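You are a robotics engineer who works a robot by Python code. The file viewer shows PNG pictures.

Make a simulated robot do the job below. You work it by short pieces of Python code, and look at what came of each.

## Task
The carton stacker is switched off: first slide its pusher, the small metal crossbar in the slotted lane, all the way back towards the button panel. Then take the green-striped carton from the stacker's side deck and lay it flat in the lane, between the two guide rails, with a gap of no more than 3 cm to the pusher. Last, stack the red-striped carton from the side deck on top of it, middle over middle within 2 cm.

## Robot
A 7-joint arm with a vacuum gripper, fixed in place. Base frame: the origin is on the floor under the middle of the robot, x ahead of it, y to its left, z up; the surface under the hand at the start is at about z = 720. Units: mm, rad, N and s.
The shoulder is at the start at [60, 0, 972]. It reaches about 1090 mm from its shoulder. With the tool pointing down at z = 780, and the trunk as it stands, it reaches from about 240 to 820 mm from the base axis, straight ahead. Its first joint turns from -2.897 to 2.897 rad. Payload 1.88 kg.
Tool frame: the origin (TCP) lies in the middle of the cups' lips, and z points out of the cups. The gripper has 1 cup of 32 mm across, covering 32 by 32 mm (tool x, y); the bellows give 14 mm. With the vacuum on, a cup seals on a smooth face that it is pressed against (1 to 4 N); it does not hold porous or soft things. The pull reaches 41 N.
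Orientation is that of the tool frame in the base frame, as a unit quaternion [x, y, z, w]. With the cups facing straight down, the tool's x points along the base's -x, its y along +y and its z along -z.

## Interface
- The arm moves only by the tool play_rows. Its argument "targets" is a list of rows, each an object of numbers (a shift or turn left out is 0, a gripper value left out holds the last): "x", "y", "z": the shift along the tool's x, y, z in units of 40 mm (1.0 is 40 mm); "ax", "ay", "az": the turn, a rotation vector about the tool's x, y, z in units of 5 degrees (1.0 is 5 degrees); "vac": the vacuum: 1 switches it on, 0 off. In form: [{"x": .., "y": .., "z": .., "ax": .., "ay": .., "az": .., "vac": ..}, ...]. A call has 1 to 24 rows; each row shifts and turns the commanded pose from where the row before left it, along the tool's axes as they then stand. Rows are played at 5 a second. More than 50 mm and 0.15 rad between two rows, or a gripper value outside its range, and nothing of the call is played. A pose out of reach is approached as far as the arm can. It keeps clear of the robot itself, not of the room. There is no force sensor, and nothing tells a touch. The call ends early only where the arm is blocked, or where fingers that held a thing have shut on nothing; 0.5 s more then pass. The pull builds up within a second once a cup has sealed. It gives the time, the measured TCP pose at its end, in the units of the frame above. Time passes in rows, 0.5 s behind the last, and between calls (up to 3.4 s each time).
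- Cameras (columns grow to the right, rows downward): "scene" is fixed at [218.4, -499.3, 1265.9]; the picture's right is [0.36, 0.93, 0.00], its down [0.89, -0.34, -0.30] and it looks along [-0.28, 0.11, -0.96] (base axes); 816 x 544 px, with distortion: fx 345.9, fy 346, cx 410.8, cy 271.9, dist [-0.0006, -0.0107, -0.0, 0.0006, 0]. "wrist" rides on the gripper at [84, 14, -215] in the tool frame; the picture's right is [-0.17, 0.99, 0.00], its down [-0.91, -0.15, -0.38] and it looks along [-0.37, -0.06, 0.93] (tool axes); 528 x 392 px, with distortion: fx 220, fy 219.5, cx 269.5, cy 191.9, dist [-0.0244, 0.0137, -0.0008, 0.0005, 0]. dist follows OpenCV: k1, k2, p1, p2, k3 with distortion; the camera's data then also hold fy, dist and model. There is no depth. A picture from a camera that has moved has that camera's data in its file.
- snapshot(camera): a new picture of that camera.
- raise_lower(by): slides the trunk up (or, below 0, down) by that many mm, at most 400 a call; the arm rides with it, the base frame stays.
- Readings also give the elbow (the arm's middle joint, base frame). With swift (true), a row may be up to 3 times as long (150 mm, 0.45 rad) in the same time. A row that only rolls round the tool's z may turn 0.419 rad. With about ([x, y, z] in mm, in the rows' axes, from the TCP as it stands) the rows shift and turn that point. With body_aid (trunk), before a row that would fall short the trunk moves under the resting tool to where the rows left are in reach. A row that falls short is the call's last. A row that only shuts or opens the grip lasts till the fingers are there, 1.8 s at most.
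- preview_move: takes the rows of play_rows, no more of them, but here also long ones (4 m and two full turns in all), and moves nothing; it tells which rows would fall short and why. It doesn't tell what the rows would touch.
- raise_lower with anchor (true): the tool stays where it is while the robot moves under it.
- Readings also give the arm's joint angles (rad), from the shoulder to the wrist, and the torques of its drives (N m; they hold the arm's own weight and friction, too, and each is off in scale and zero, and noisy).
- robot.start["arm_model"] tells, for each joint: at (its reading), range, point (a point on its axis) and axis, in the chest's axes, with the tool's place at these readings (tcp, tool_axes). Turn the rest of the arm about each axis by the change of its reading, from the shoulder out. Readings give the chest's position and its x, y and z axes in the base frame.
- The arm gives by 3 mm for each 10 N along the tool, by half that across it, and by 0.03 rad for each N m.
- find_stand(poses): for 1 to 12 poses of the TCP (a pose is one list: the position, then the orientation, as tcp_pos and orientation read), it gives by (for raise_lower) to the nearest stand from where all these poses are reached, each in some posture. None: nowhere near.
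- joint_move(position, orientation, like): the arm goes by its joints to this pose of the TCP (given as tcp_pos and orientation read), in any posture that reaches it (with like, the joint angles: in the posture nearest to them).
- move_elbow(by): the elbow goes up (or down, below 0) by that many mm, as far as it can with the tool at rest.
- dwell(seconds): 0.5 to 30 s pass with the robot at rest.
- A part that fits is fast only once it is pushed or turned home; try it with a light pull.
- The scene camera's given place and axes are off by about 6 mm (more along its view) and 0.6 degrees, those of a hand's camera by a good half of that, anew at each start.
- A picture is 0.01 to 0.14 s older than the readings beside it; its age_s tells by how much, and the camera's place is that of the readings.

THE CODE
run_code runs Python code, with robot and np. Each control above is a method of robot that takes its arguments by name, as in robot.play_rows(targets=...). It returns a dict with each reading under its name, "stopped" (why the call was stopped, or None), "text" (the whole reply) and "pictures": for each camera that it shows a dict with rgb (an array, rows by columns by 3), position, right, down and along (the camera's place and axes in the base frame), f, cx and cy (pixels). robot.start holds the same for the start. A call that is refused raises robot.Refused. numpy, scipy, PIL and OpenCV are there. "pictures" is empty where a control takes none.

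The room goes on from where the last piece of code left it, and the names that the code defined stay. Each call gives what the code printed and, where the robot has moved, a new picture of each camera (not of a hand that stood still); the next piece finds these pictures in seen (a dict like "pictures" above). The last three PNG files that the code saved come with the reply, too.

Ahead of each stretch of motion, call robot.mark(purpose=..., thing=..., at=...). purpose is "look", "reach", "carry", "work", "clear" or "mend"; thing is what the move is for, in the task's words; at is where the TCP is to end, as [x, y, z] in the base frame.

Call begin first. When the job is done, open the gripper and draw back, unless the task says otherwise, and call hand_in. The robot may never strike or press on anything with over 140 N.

Request:
begin()

```text
The code runs in /workdir/runs/start0.
clock: 0.0
tcp_pos: [43.7, -450.4, 990.3]
orientation: [0.0, 1.0, 0.0, 0.0]
joint angles: [1.604, 0.014, 0.136, 1.693, -0.454, 1.548, -2.058]
joint torques: [0.54, -11.77, -11.24, -6.94, -0.08, -0.16, -0.08]
elbow: [56.8, -71.8, 1362.0]
trunk travel left (down, up): [-415.0, 175.0]
chest position: [-0.7, 0.9, 971.3]
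chest axes: [[1.0, -0.0004, 0.0005], [0.0004, 1.0, 0.0003], [-0.0005, -0.0003, 1.0]]
at 0 s; pictures: scene, wrist
```

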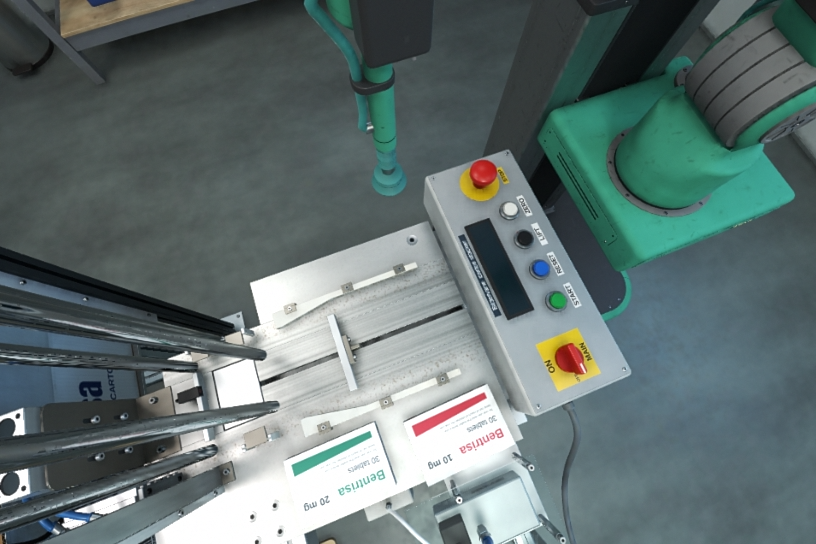

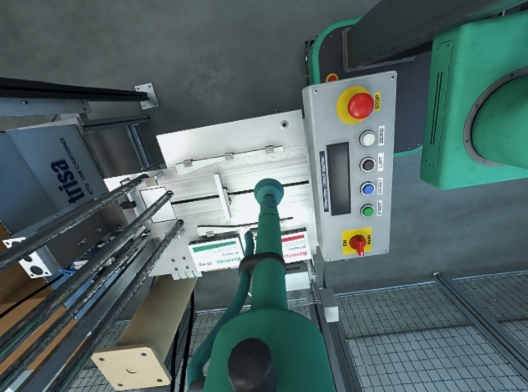

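```python
from PIL import Image
import cv2
S=robot.start
print(S.keys())
for k,v in S.items():
    if k not in('pictures',): print(k,v)
for c,p in S['pictures'].items():
    print(c,{k:v for k,v in p.items() if k!='rgb'})
P0=S['pictures']
def crop(p,box,s,name):
    im=Image.fromarray(p['rgb']).crop(box)
    im=im.resize((im.width*s,im.height*s),Image.BICUBIC); im.save(name)
crop(P0['scene'],(230,200,570,544),4,'a.png')
crop(P0['wrist'],(130,90,400,300),5,'b.png')
```

```text
dict_keys(['stopped', 'text', 'clock', 'tcp_pos', 'orientation', 'joint angles', 'joint torques', 'elbow', 'trunk travel left (down, up)', 'chest position', 'chest axes', 'pictures', 'arm_model'])
stopped None
text clock: 0.0
tcp_pos: [43.7, -450.4, 990.3]
orientation: [0.0, 1.0, 0.0, 0.0]
joint angles: [1.604, 0.014, 0.136, 1.693, -0.454, 1.548, -2.058]
joint torques: [0.54, -11.77, -11.24, -6.94, -0.08, -0.16, -0.08]
elbow: [56.8, -71.8, 1362.0]
trunk travel left (down, up): [-415.0, 175.0]
chest position: [-0.7, 0.9, 971.3]
chest axes: [[1.0, -0.0004, 0.0005], [0.0004, 1.0, 0.0003], [-0.0005, -0.0003, 1.0]]
clock 0.0
tcp_pos [43.7, -450.4, 990.3]
orientation [0.0, 1.0, 0.0, 0.0]
joint angles [1.604, 0.014, 0.136, 1.693, -0.454, 1.548, -2.058]
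joint torques [0.54, -11.77, -11.24, -6.94, -0.08, -0.16, -0.08]
elbow [56.8, -71.8, 1362.0]
trunk travel left (down, up) [-415.0, 175.0]
chest position [-0.7, 0.9, 971.3]
chest axes [[1.0, -0.0004, 0.0005], [0.0004, 1.0, 0.0003], [-0.0005, -0.0003, 1.0]]
arm_model {'at': [1.60431, 0.01326, 0.13579, 1.6921, -0.45448, 1.54793, -2.05809], 'range': [[-2.86234, 2.86234], [-1.46608, 2.05949], [-0.45379, 1.65806], [0.03491, 2.56563], [-2.86234, 2.86234], [-2.86234, 2.86234], [-3.00197, 3.00197]], 'point': [[60.4, 0.3, -172.5], [60.4, 0.3, 0.6], [60.4, -2.3, 198.8], [58.2, -70.7, 389.0], [53.9, -199.1, 394.5], [45.5, -449.6, 325.1], [45.5, -449.7, 255.1]], 'axis': [[-0.0005, -0.0003, -1.0], [0.9994, -0.0334, -0.0004], [0.9994, -0.0334, -0.0004], [0.9994, -0.0334, -0.0004], [-0.0324, -0.9632, -0.2668], [0.7646, -0.4064, -0.5001], [-0.0002, -0.0005, -1.0]], 'slides': [False, False, False, False, False, False, False], 'tcp': [45.5, -449.8, 19.1], 'tool_axes': [[-1.0, 0.0009, 0.0002], [0.0009, 1.0, -0.0005], [-0.0002, -0.0005, -1.0]]}
scene {'position': array([ 218.4, -499.3, 1265.9]), 'right': array([0.3594, 0.9332, 0.    ]), 'down': array([ 0.8913, -0.3432, -0.2964]), 'along': array([-0.2766,  0.1065, -0.9551]), 'f': 345.9, 'cx': 410.8, 'cy': 271.9, 'fy': 346.0, 'dist': array([-0.0006, -0.0107, -0.    ,  0.0006,  0.    ]), 'model': 'radial', 'age_s': 0.078}
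wrist {'position': array([ -41.8, -436.5, 1203.6]), 'right': array([ 1.656e-01,  9.862e-01, -7.000e-04]), 'down': array([ 0.9143, -0.1533,  0.3748]), 'along': array([ 0.3696, -0.0626, -0.9271]), 'f': 220.0, 'cx': 269.5, 'cy': 191.9, 'fy': 219.5, 'dist': array([-0.0244,  0.0137, -0.0008,  0.0005,  0.    ]), 'model': 'radial', 'age_s': 0.093}
at 0 s; pictures: a.png, b.png
```

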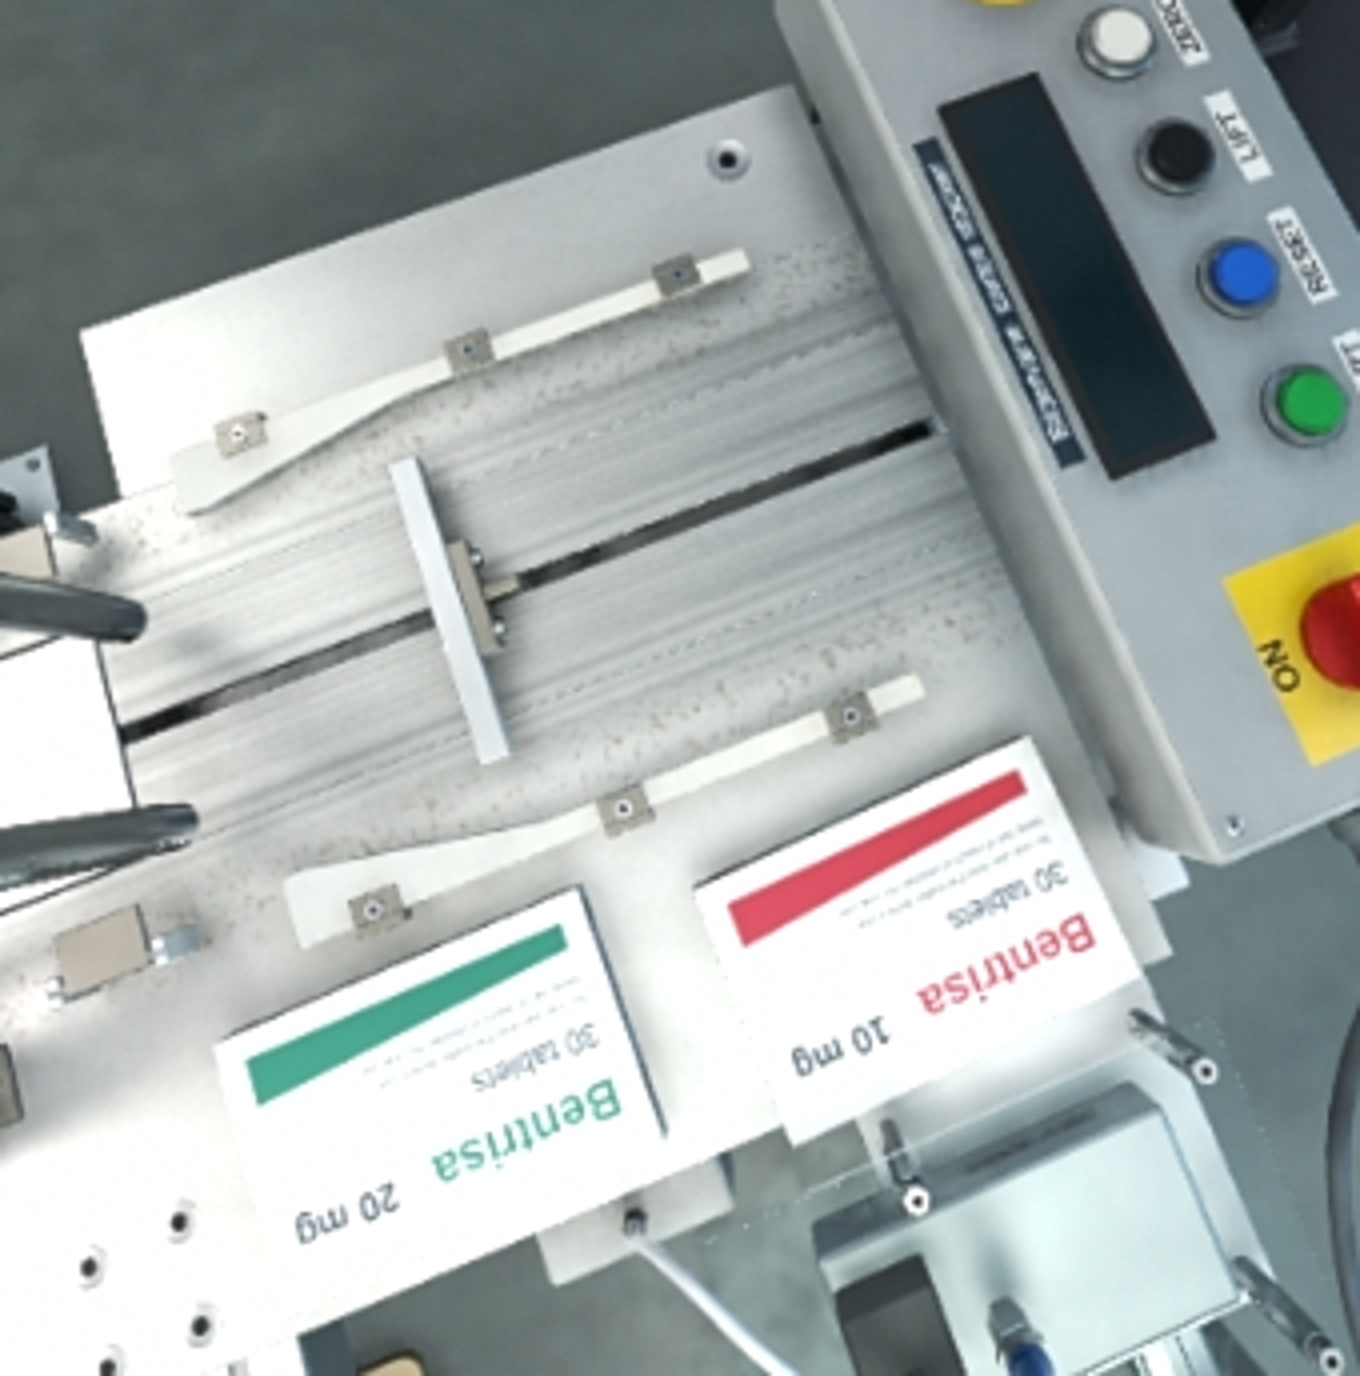

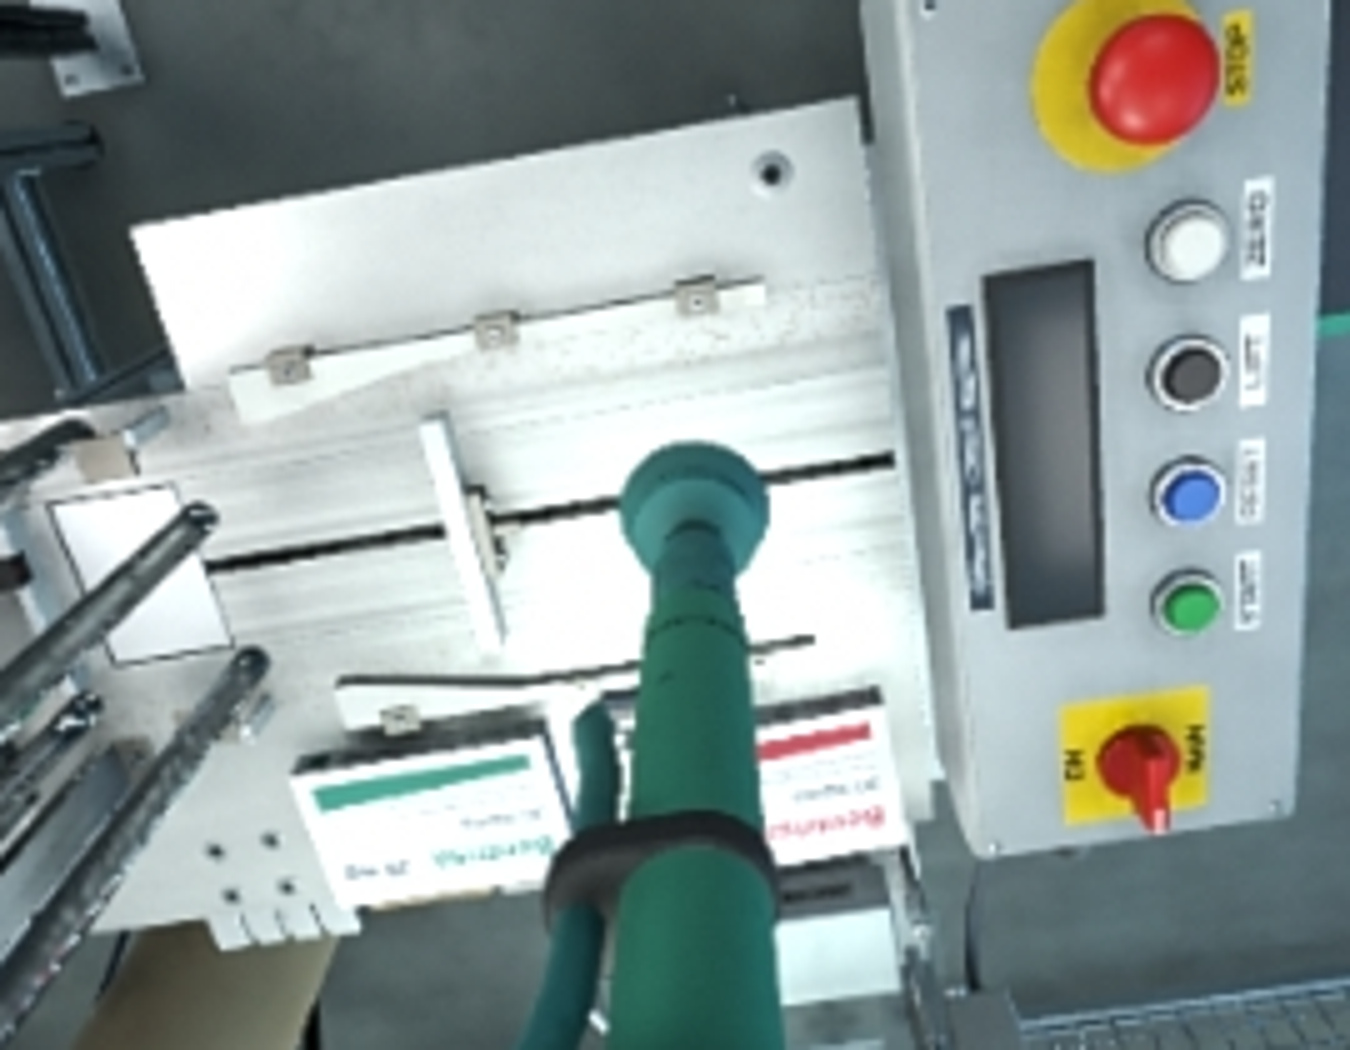

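```python
def Kd(p): return np.array([[p['f'],0,p['cx']],[0,p['fy'],p['cy']],[0,0,1.]]), np.array(p['dist'],float)
def Rc(p): return np.array([p['right'],p['down'],p['along']]).T
def ray(p,uv):
    K,d=Kd(p)
    n=cv2.undistortPoints(np.array([[uv]],float),K,d)[0,0]
    v=Rc(p)@np.array([n[0],n[1],1]); return np.array(p['position'],float),v/np.linalg.norm(v)
def onz(p,uv,z):
    o,v=ray(p,uv); return o+v*(z-o[2])/v[2]
def proj(p,X):
    K,d=Kd(p); X=np.atleast_2d(np.array(X,float))
    Xc=(X-p['position'])@Rc(p)
    return cv2.projectPoints(Xc,np.zeros(3),np.zeros(3),K,d)[0][:,0]
def tri(*obs):
    A=np.zeros((3,3));b=np.zeros(3);rs=[ray(p,uv) for p,uv in obs]
    for o,v in rs:
        M=np.eye(3)-np.outer(v,v);A+=M;b+=M@o
    X=np.linalg.solve(A,b)
    return X,[round(float(np.linalg.norm(np.cross(X-o,v))),1) for o,v in rs]
def un(box,s,X,Y): return (box[0]+(X+.5)/s-.5, box[1]+(Y+.5)/s-.5)
A=lambda X,Y: un((230,200),4,X,Y)
B=lambda X,Y: un((130,90),5,X,Y)
pairs={'hole':((728,159),(771,172)),'corner':((81,331),(132,229)),'s1':((238,434),(289,366)),'s2':((469,350),(495,331)),'s3':((677,274),(697,297)),
's4':((373,910),(402,717)),'pushA':((402,461),(432,420)),'pushB':((495,760),(490,645)),'gTL':((217,1043),(292,775)),'gTR':((578,886),(545,735)),'rTR':((1029,737),(882,703)),
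'gs':((246,1060),(312,789)),'gs2':((562,923),(527,754)),'rs':((1019,768),(869,722)),'slotEnd':((930,428),(893,460)),'slot0':((124,735),(208,568)),
'h1':((180,1222),(270,840)),'h2':((89,1267),(215,851)),'h3':((201,1326),(287,887)),'blue':((1243,272),(1191,495)),'green':((1310,400),(1191,605)),'dispTL':((939,104),(983,275)),'dispBL':((1113,480),(1008,630)),'dispBR':((1217,438),(1104,616)),'railEnd':((747,258),(764,292)),'pscrew':((1234,824),(993,849))}
for k,(a,b) in pairs.items():
    X,e=tri((P0['scene'],A(*a)),(P0['wrist'],B(*b))); print(k,X.round(1),e)
print(proj(P0['scene'],S['tcp_pos']),proj(P0['wrist'],S['tcp_pos']))
crop(P0['scene'],(290,0,470,220),5,'a.png')
crop(P0['scene'],(310,295,390,405),12,'b.png')
crop(P0['wrist'],(195,160,255,230),16,'c.png')
```

```text
hole [   3.8 -414.2  712. ] [0.9, 0.9]
corner [ -19.6 -692.3  715.3] [0.4, 0.4]
s1 [  49.  -639.5  725.1] [1.3, 1.3]
s2 [  49.1 -544.   725.6] [0.6, 0.6]
s3 [  49.  -454.1  725.5] [0.9, 0.9]
s4 [ 234.9 -638.9  725.8] [2.0, 2.0]
pushA [  83.4 -581.6  728.3] [1.2, 1.2]
pushB [ 201.7 -583.2  725.8] [0.7, 0.7]
gTL [ 255.9 -700.8  732.5] [1.2, 1.2]
gTR [ 253.2 -567.1  732.3] [1.6, 1.6]
rTR [ 265.  -396.1  728.6] [0.6, 0.6]
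gs [ 264.4 -691.9  734.9] [1.2, 1.2]
gs2 [ 262.3 -577.2  733.5] [0.6, 0.6]
rs [ 273.3 -404.2  731. ] [1.0, 1.0]
slotEnd [ 143.3 -377.7  710.3] [2.9, 2.9]
slot0 [ 142.5 -713.6  715.4] [0.7, 0.7]
h1 [ 306.7 -735.2  714.6] [0.4, 0.4]
h2 [ 308.8 -767.8  715. ] [0.6, 0.6]
h3 [ 339.4 -736.2  714.8] [0.7, 0.7]
blue [ 143.6 -272.9  800.7] [1.3, 1.3]
green [ 193.2 -272.5  800. ] [1.2, 1.2]
dispTL [  44.6 -346.7  797.9] [0.8, 0.8]
dispBL [ 193.7 -347.1  797.5] [1.2, 1.2]
dispBR [ 193.5 -307.6  798. ] [1.3, 1.3]
railEnd [  52.2 -424.7  723.3] [0.7, 0.7]
pscrew [ 306.2 -359.9  797.8] [0.5, 0.5]
[[392.08928362 172.73086522]] [[270.07329525 192.24197468]]
at 0 s; pictures: a.png, b.png, c.png
```

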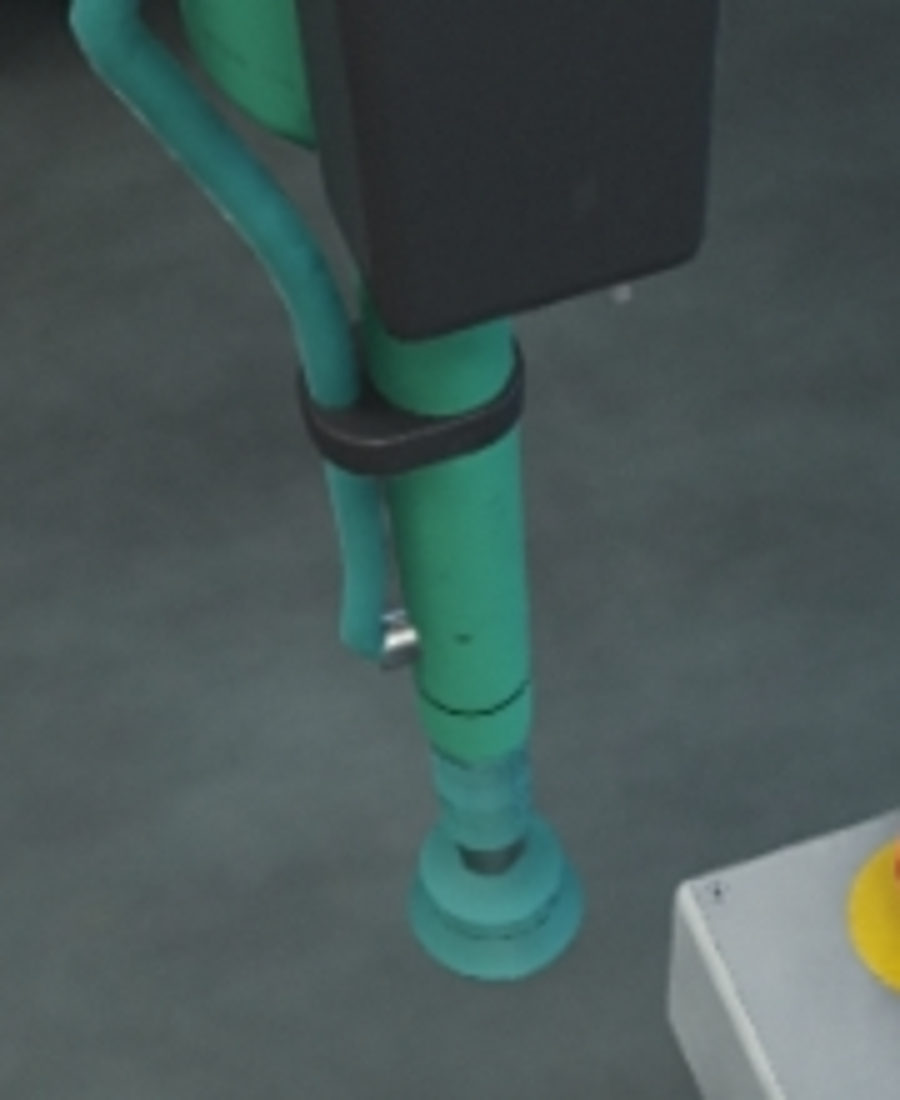

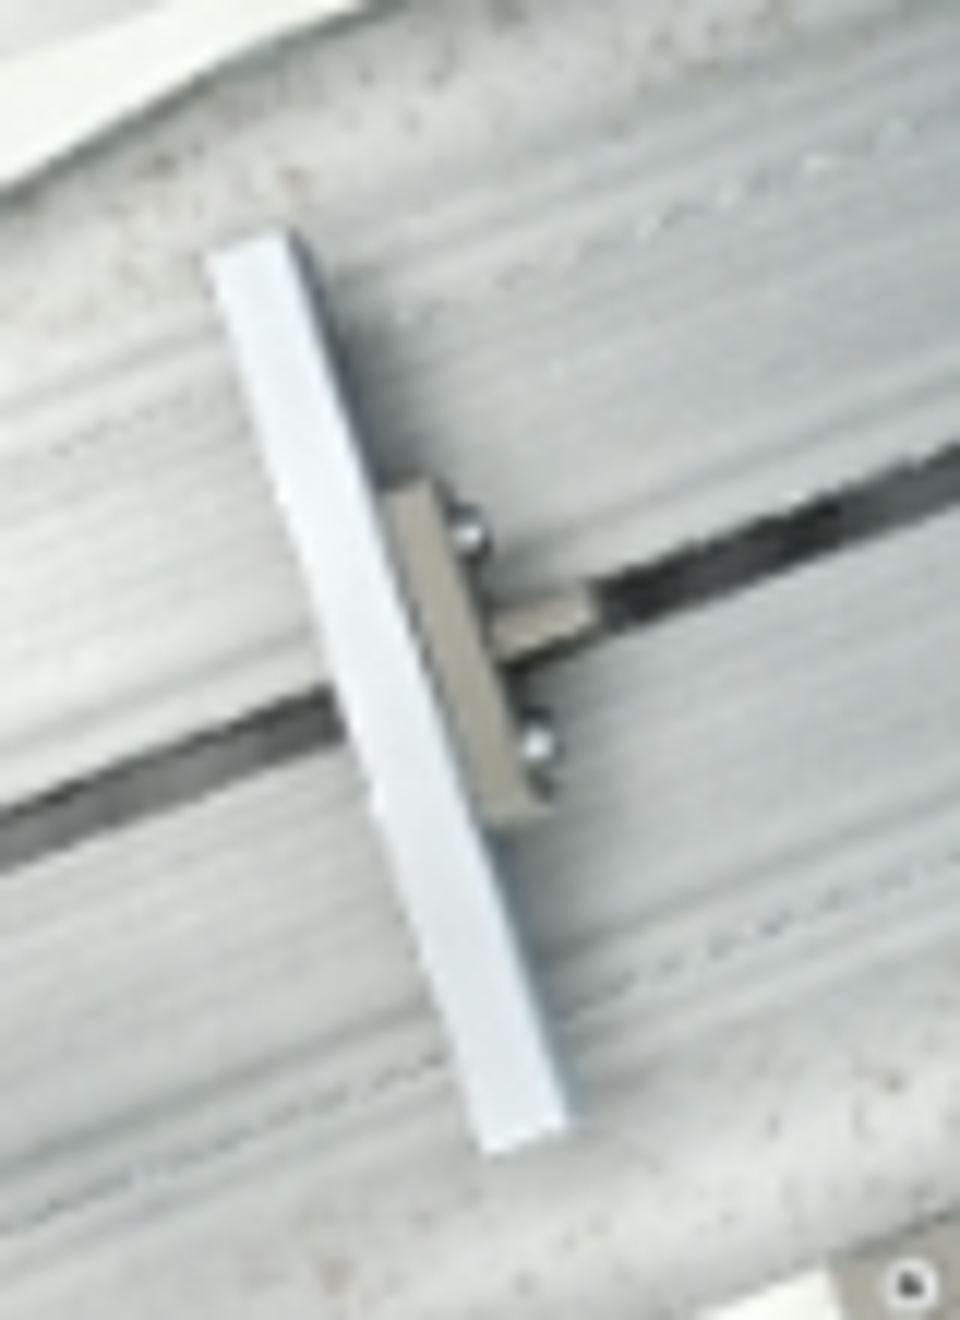

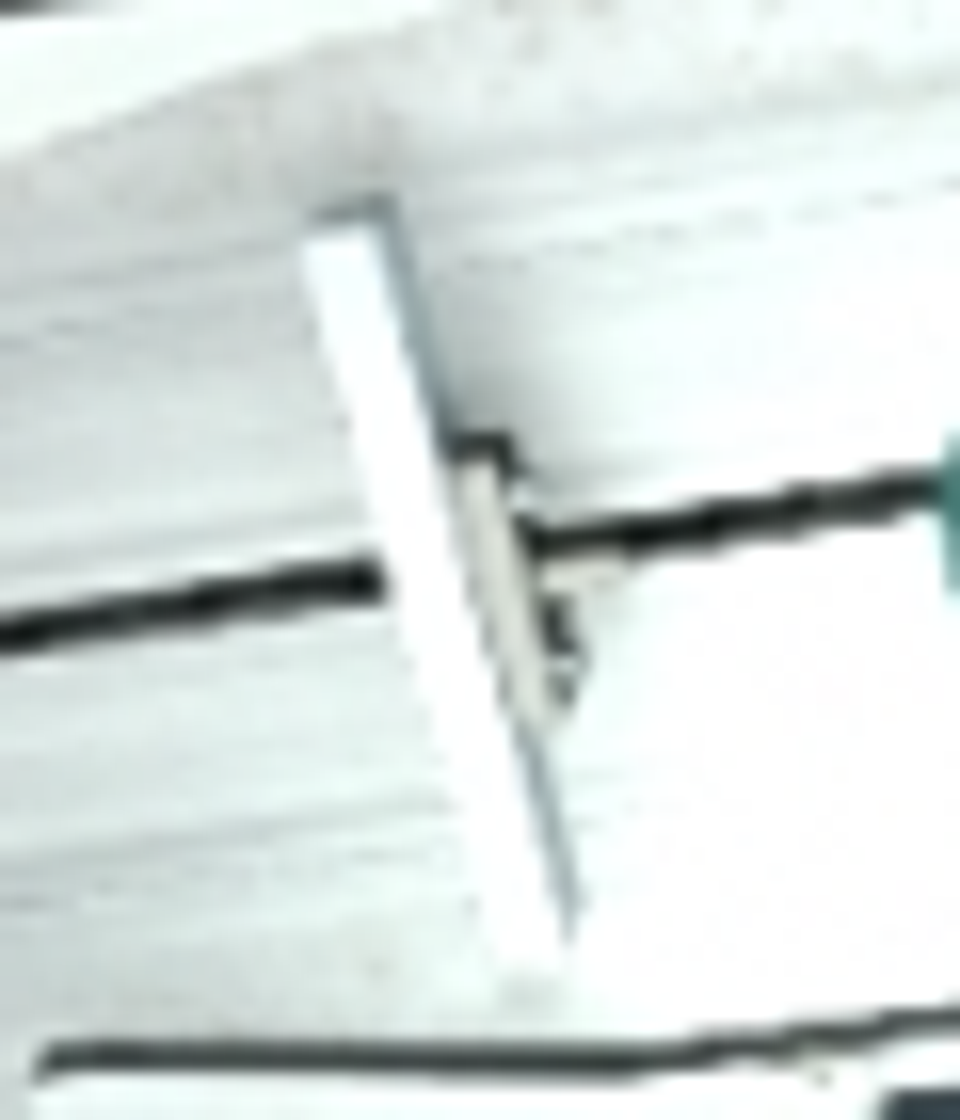

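```python
for k,(a,b) in {'rod1':((135,622),(203,516)),'rod2':((185,820),(251,662))}.items():
    X,e=tri((P0['scene'],A(*a)),(P0['wrist'],B(*b))); print(k,X.round(1),e)
    for z in (800,900,1000,1100): print(z,proj(P0['scene'],[X[0],X[1],z]).round(),proj(P0['wrist'],[X[0],X[1],z]).round())
from scipy.spatial.transform import Rotation as Ro
q0=[0,1,0,0]
print(robot.find_stand(poses=[[142,-615,720]+q0,[142,-420,720]+q0,[300,-635,730]+q0,[310,-460,730]+q0,[142,-490,850]+q0]))
r=robot.preview_move(targets=[dict(x=-(142-43.7)/40,y=(-615+450.4)/40,z=(990-780)/40),dict(z=1.5),dict(y=5)])
print(r)
Image.fromarray(P0['scene']['rgb']).resize((1632,1088),Image.BICUBIC).save('a.png')
Image.fromarray(P0['wrist']['rgb']).resize((1584,1176),Image.BICUBIC).save('b.png')
```

```text
rod1 [ 107.8 -691.8  740. ] [0.6, 0.6]
800 [[244. 352.]] [[158. 204.]]
900 [[200. 345.]] [[129. 230.]]
1000 [[126. 332.]] [[ 80. 275.]]
1100 [[-24. 305.]] [[-35. 375.]]
rod2 [ 181.8 -690.   746.6] [1.2, 1.2]
800 [[259. 408.]] [[171. 234.]]
900 [[217. 415.]] [[147. 266.]]
1000 [[142. 429.]] [[109. 318.]]
1100 [[-15. 455.]] [[ 26. 425.]]
{'stopped': None, 'text': 'by: 0.0', 'by': 0.0, 'pictures': {}}
{'stopped': None, 'text': 'every row is in reach', 'every row is in reach': '', 'pictures': {}}
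at 0 s; pictures: scene, wrist, a.png, b.png
```

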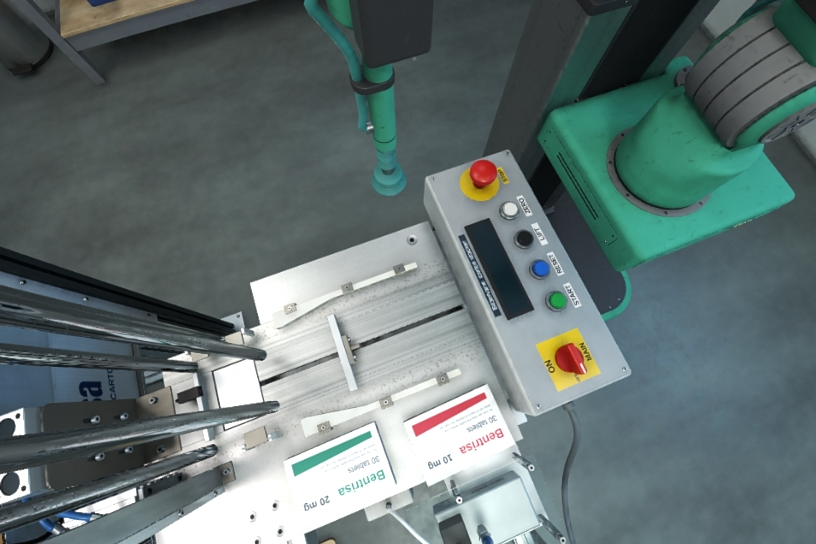

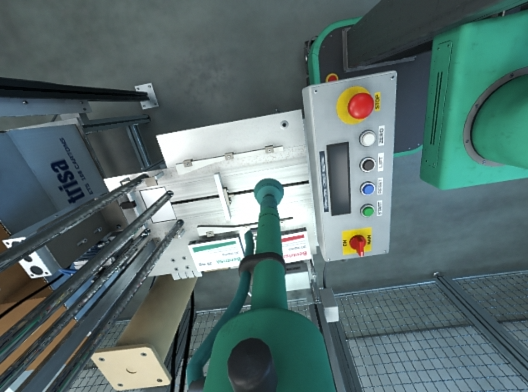

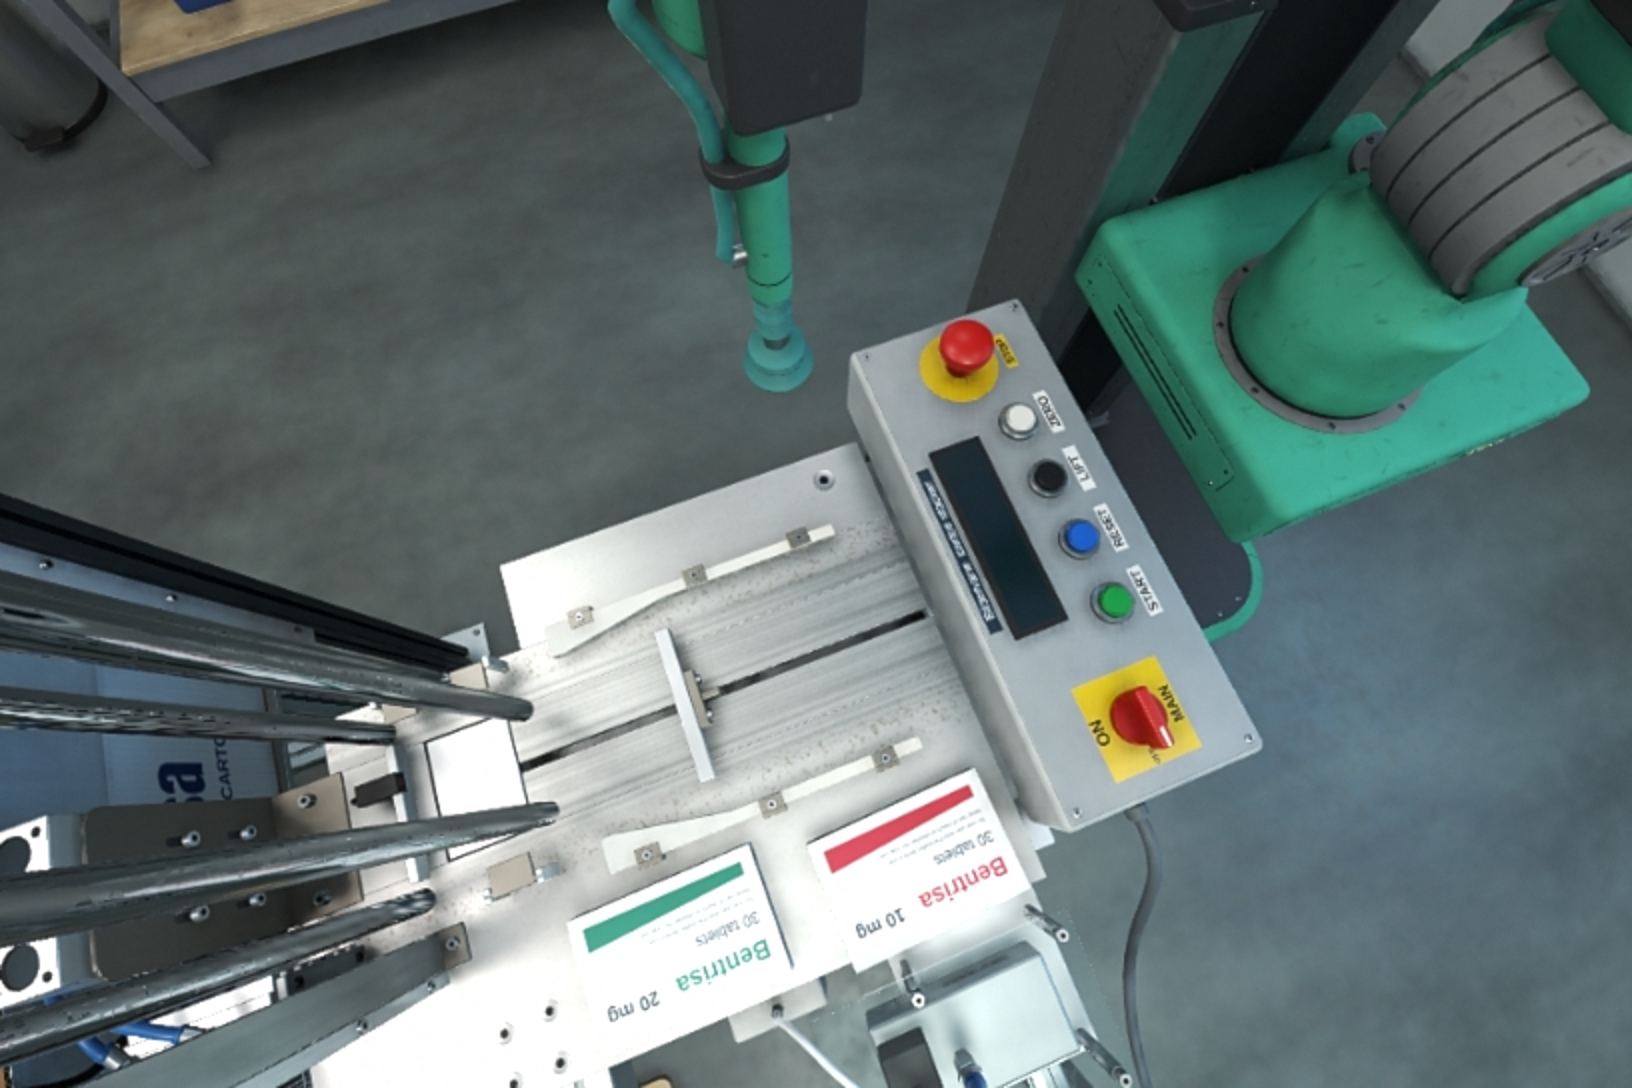

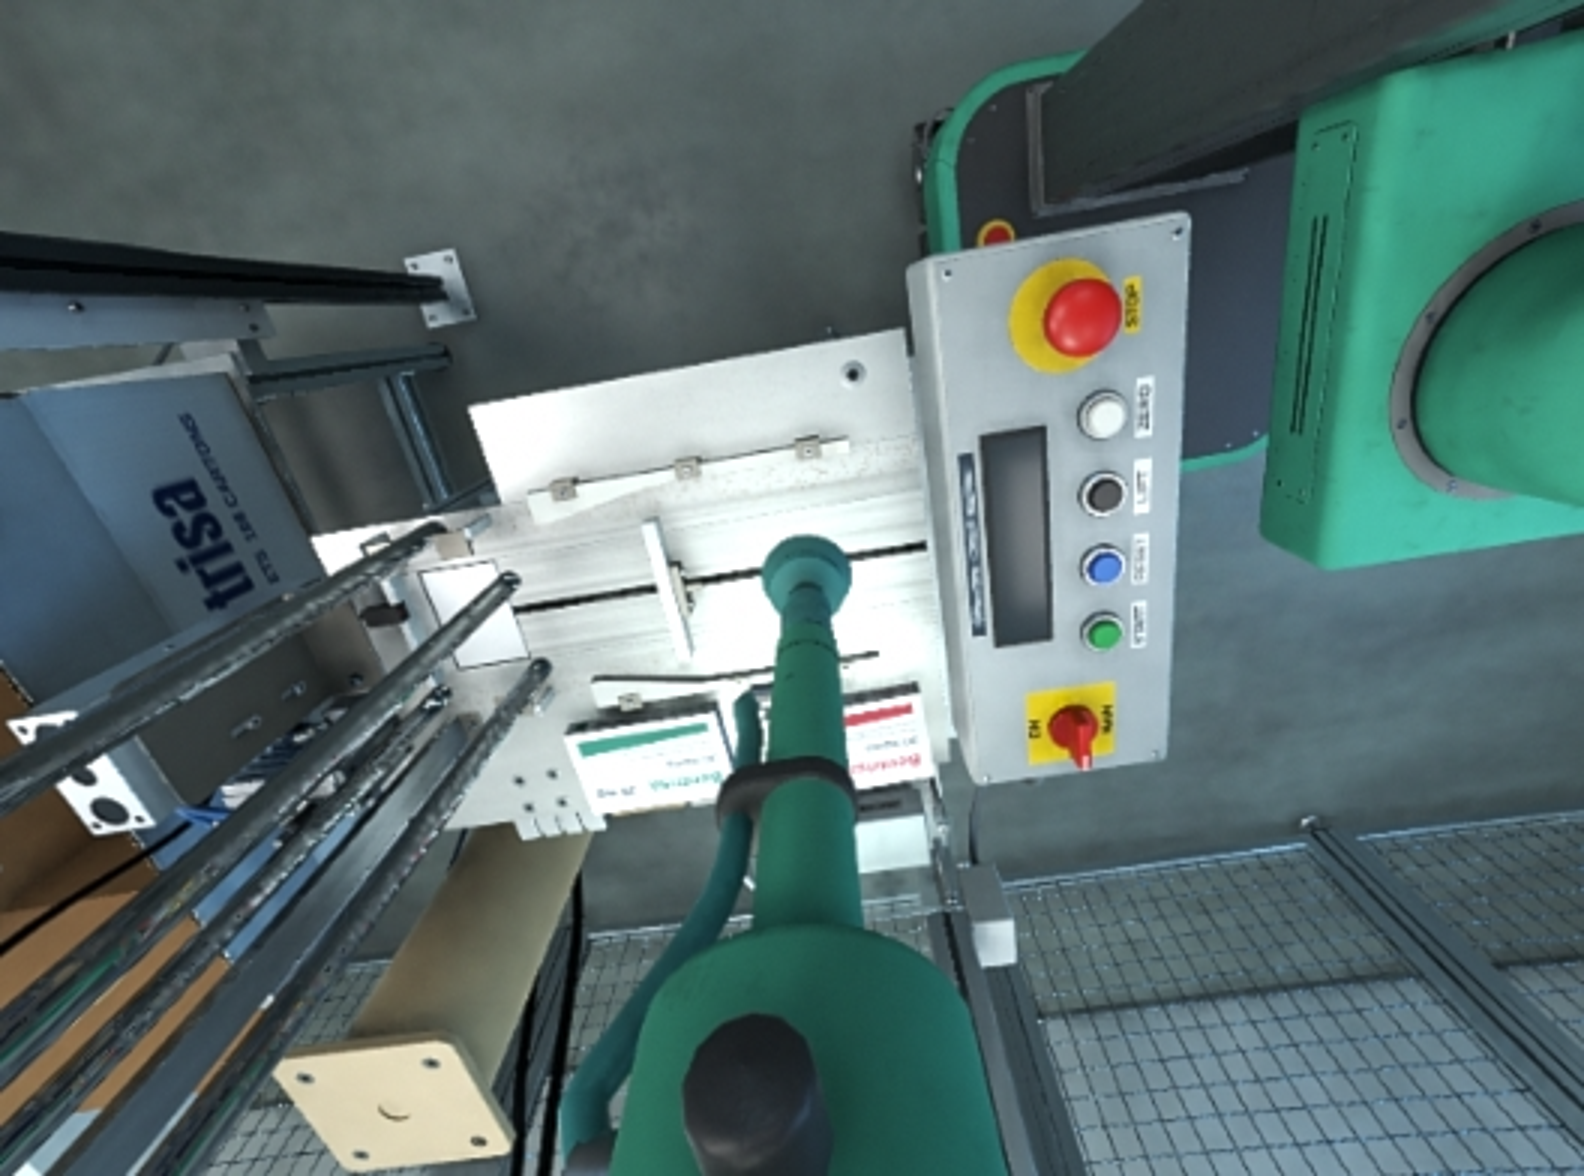

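```python
print('post',tri((P0['scene'],(330,539)),(P0['wrist'],(152,345))))
cmd=np.array(S['tcp_pos'],float); Rcmd=Ro.from_quat([0,1,0,0])
LOG=[]
def rows_for(pts,vac=None,yaws=None):
    p=cmd.copy();R=Rcmd;rows=[]
    for i,q in enumerate(pts):
        d=R.inv().apply(np.array(q)-p)/40
        row=dict(x=float(d[0]),y=float(d[1]),z=float(d[2]))
        if yaws is not None:
            Rn=Ro.from_euler('z',yaws[i],degrees=True)*Ro.from_quat([0,1,0,0])
            rv=np.degrees((R.inv()*Rn).as_rotvec())/5; row.update(ax=float(rv[0]),ay=float(rv[1]),az=float(rv[2])); R=Rn
        if vac and i in vac: row['vac']=vac[i]
        rows.append(row);p=np.array(q,float)
    return rows,p,R
def play(pts,vac=None,yaws=None):
    global cmd,Rcmd
    rows,p,R=rows_for(pts,vac,yaws)
    r=robot.play_rows(targets=rows); cmd=p;Rcmd=R
    print('cmd',cmd.round(1),'stopped',r['stopped']);print(r['text']);LOG.append((cmd.copy(),r));return r
def bez(ctrl,n,ease=True):
    ctrl=np.array(ctrl,float); t=np.linspace(0,1,400)
    from scipy.special import comb
    m=len(ctrl)-1
    C=sum(comb(m,i)*(t**i*(1-t)**(m-i))[:,None]*ctrl[i] for i in range(m+1))
    s=np.r_[0,np.cumsum(np.linalg.norm(np.diff(C,axis=0),axis=1))]
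    u=np.arange(1,n+1)/n
    if ease: u=(1-np.cos(np.pi*u))/2
    return np.array([np.interp(u*s[-1],s,C[:,k]) for k in range(3)]).T
robot.mark(purpose='reach',thing='pusher',at=[142,-612,724])
r=play(bez([cmd,[128,-588,810]],10))
```

```text
post (array([ 273.4596554 , -623.89155544,  990.21199021]), [42.1, 42.1])
cmd [ 128. -588.  810.] stopped None
clock: 3.1
tcp_pos: [128.3, -588.5, 809.7]
orientation: [0.0, 1.0, 0.0, 0.001]
joint angles: [1.454, 0.445, 0.25, 1.412, -0.335, 1.216, -1.787]
joint torques: [0.12, -20.52, -14.31, -6.64, -0.08, -0.06, -0.03]
elbow: [91.0, -241.8, 1279.4]
joints allow a turn about the tool's z of: [4.712, -1.222]
trunk travel left (down, up): [-415.0, 175.0]
chest position: [-0.6, 0.5, 971.3]
chest axes: [[1.0, 0.0, 0.0003], [0.0, 1.0, 0.0008], [-0.0003, -0.0008, 1.0]]
at 3 s; pictures: scene, wrist
```

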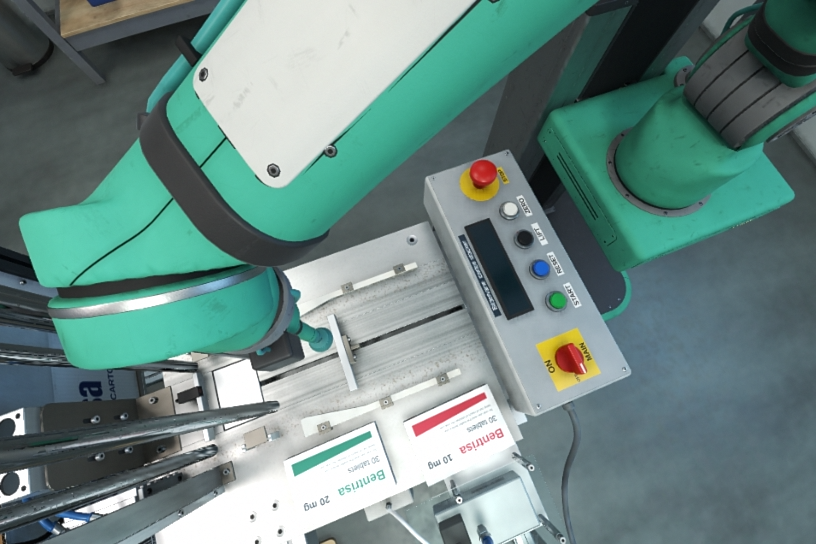

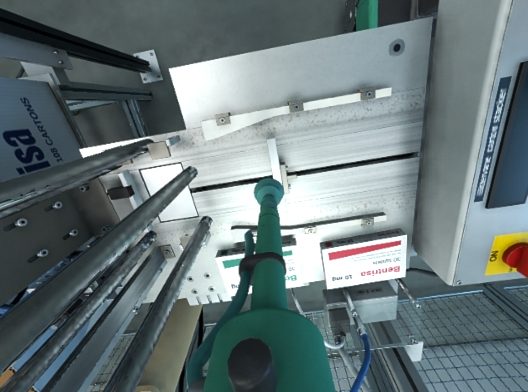

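```python
P1=dict(seen)
for c,p in P1.items(): print(c,{k:v for k,v in p.items() if k!='rgb'})
for uv in [(20,220),(48,310),(72,365),(140,370),(290,310)]:
    print(uv,[onz(P1['scene'],uv,z).round() for z in (1060,1100,1120,1140,1160)])
print(proj(P1['scene'],[[128,-588,810+h] for h in (0,150,236,306,340)]))
crop(P1['wrist'],(130,20,450,320),4,'a.png')
crop(P1['scene'],(240,270,390,400),8,'b.png')
crop(P1['wrist'],(240,165,300,225),16,'c.png')
```

```text
scene {'position': array([ 218.4, -499.3, 1265.9]), 'right': array([0.3594, 0.9332, 0.    ]), 'down': array([ 0.8913, -0.3432, -0.2964]), 'along': array([-0.2766,  0.1065, -0.9551]), 'f': 345.9, 'cx': 410.8, 'cy': 271.9, 'fy': 346.0, 'dist': array([-0.0006, -0.0107, -0.    ,  0.0006,  0.    ]), 'model': 'radial', 'age_s': 0.069}
wrist {'position': array([  44.3, -575.1, 1024.5]), 'right': array([1.668e-01, 9.860e-01, 2.000e-04]), 'down': array([ 0.9136, -0.1546,  0.3762]), 'along': array([ 0.371 , -0.0626, -0.9266]), 'f': 220.0, 'cx': 269.5, 'cy': 191.9, 'fy': 219.5, 'dist': array([-0.0244,  0.0137, -0.0008,  0.0005,  0.    ]), 'model': 'radial', 'age_s': 0.084}
(20, 220) [array([  31., -707., 1060.]), array([  67., -667., 1100.]), array([  85., -647., 1120.]), array([ 104., -627., 1140.]), array([ 122., -606., 1160.])]
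(48, 310) [array([ 102., -693., 1060.]), array([ 124., -655., 1100.]), array([ 136., -636., 1120.]), array([ 147., -617., 1140.]), array([ 158., -599., 1160.])]
(72, 365) [array([ 141., -681., 1060.]), array([ 156., -646., 1100.]), array([ 163., -628., 1120.]), array([ 171., -610., 1140.]), array([ 178., -593., 1160.])]
(140, 370) [array([ 158., -643., 1060.]), array([ 170., -615., 1100.]), array([ 176., -601., 1120.]), array([ 181., -587., 1140.]), array([ 187., -573., 1160.])]
(290, 310) [array([ 155., -553., 1060.]), array([ 167., -543., 1100.]), array([ 173., -537., 1120.]), array([ 180., -532., 1140.]), array([ 186., -527., 1160.])]
[[322.45709108 337.07907088]
 [281.37309106 317.4424521 ]
 [234.38405425 294.94325112]
 [160.77408803 259.52399282]
 [ 98.12754347 229.06081584]]
at 3 s; pictures: a.png, b.png, c.png
```

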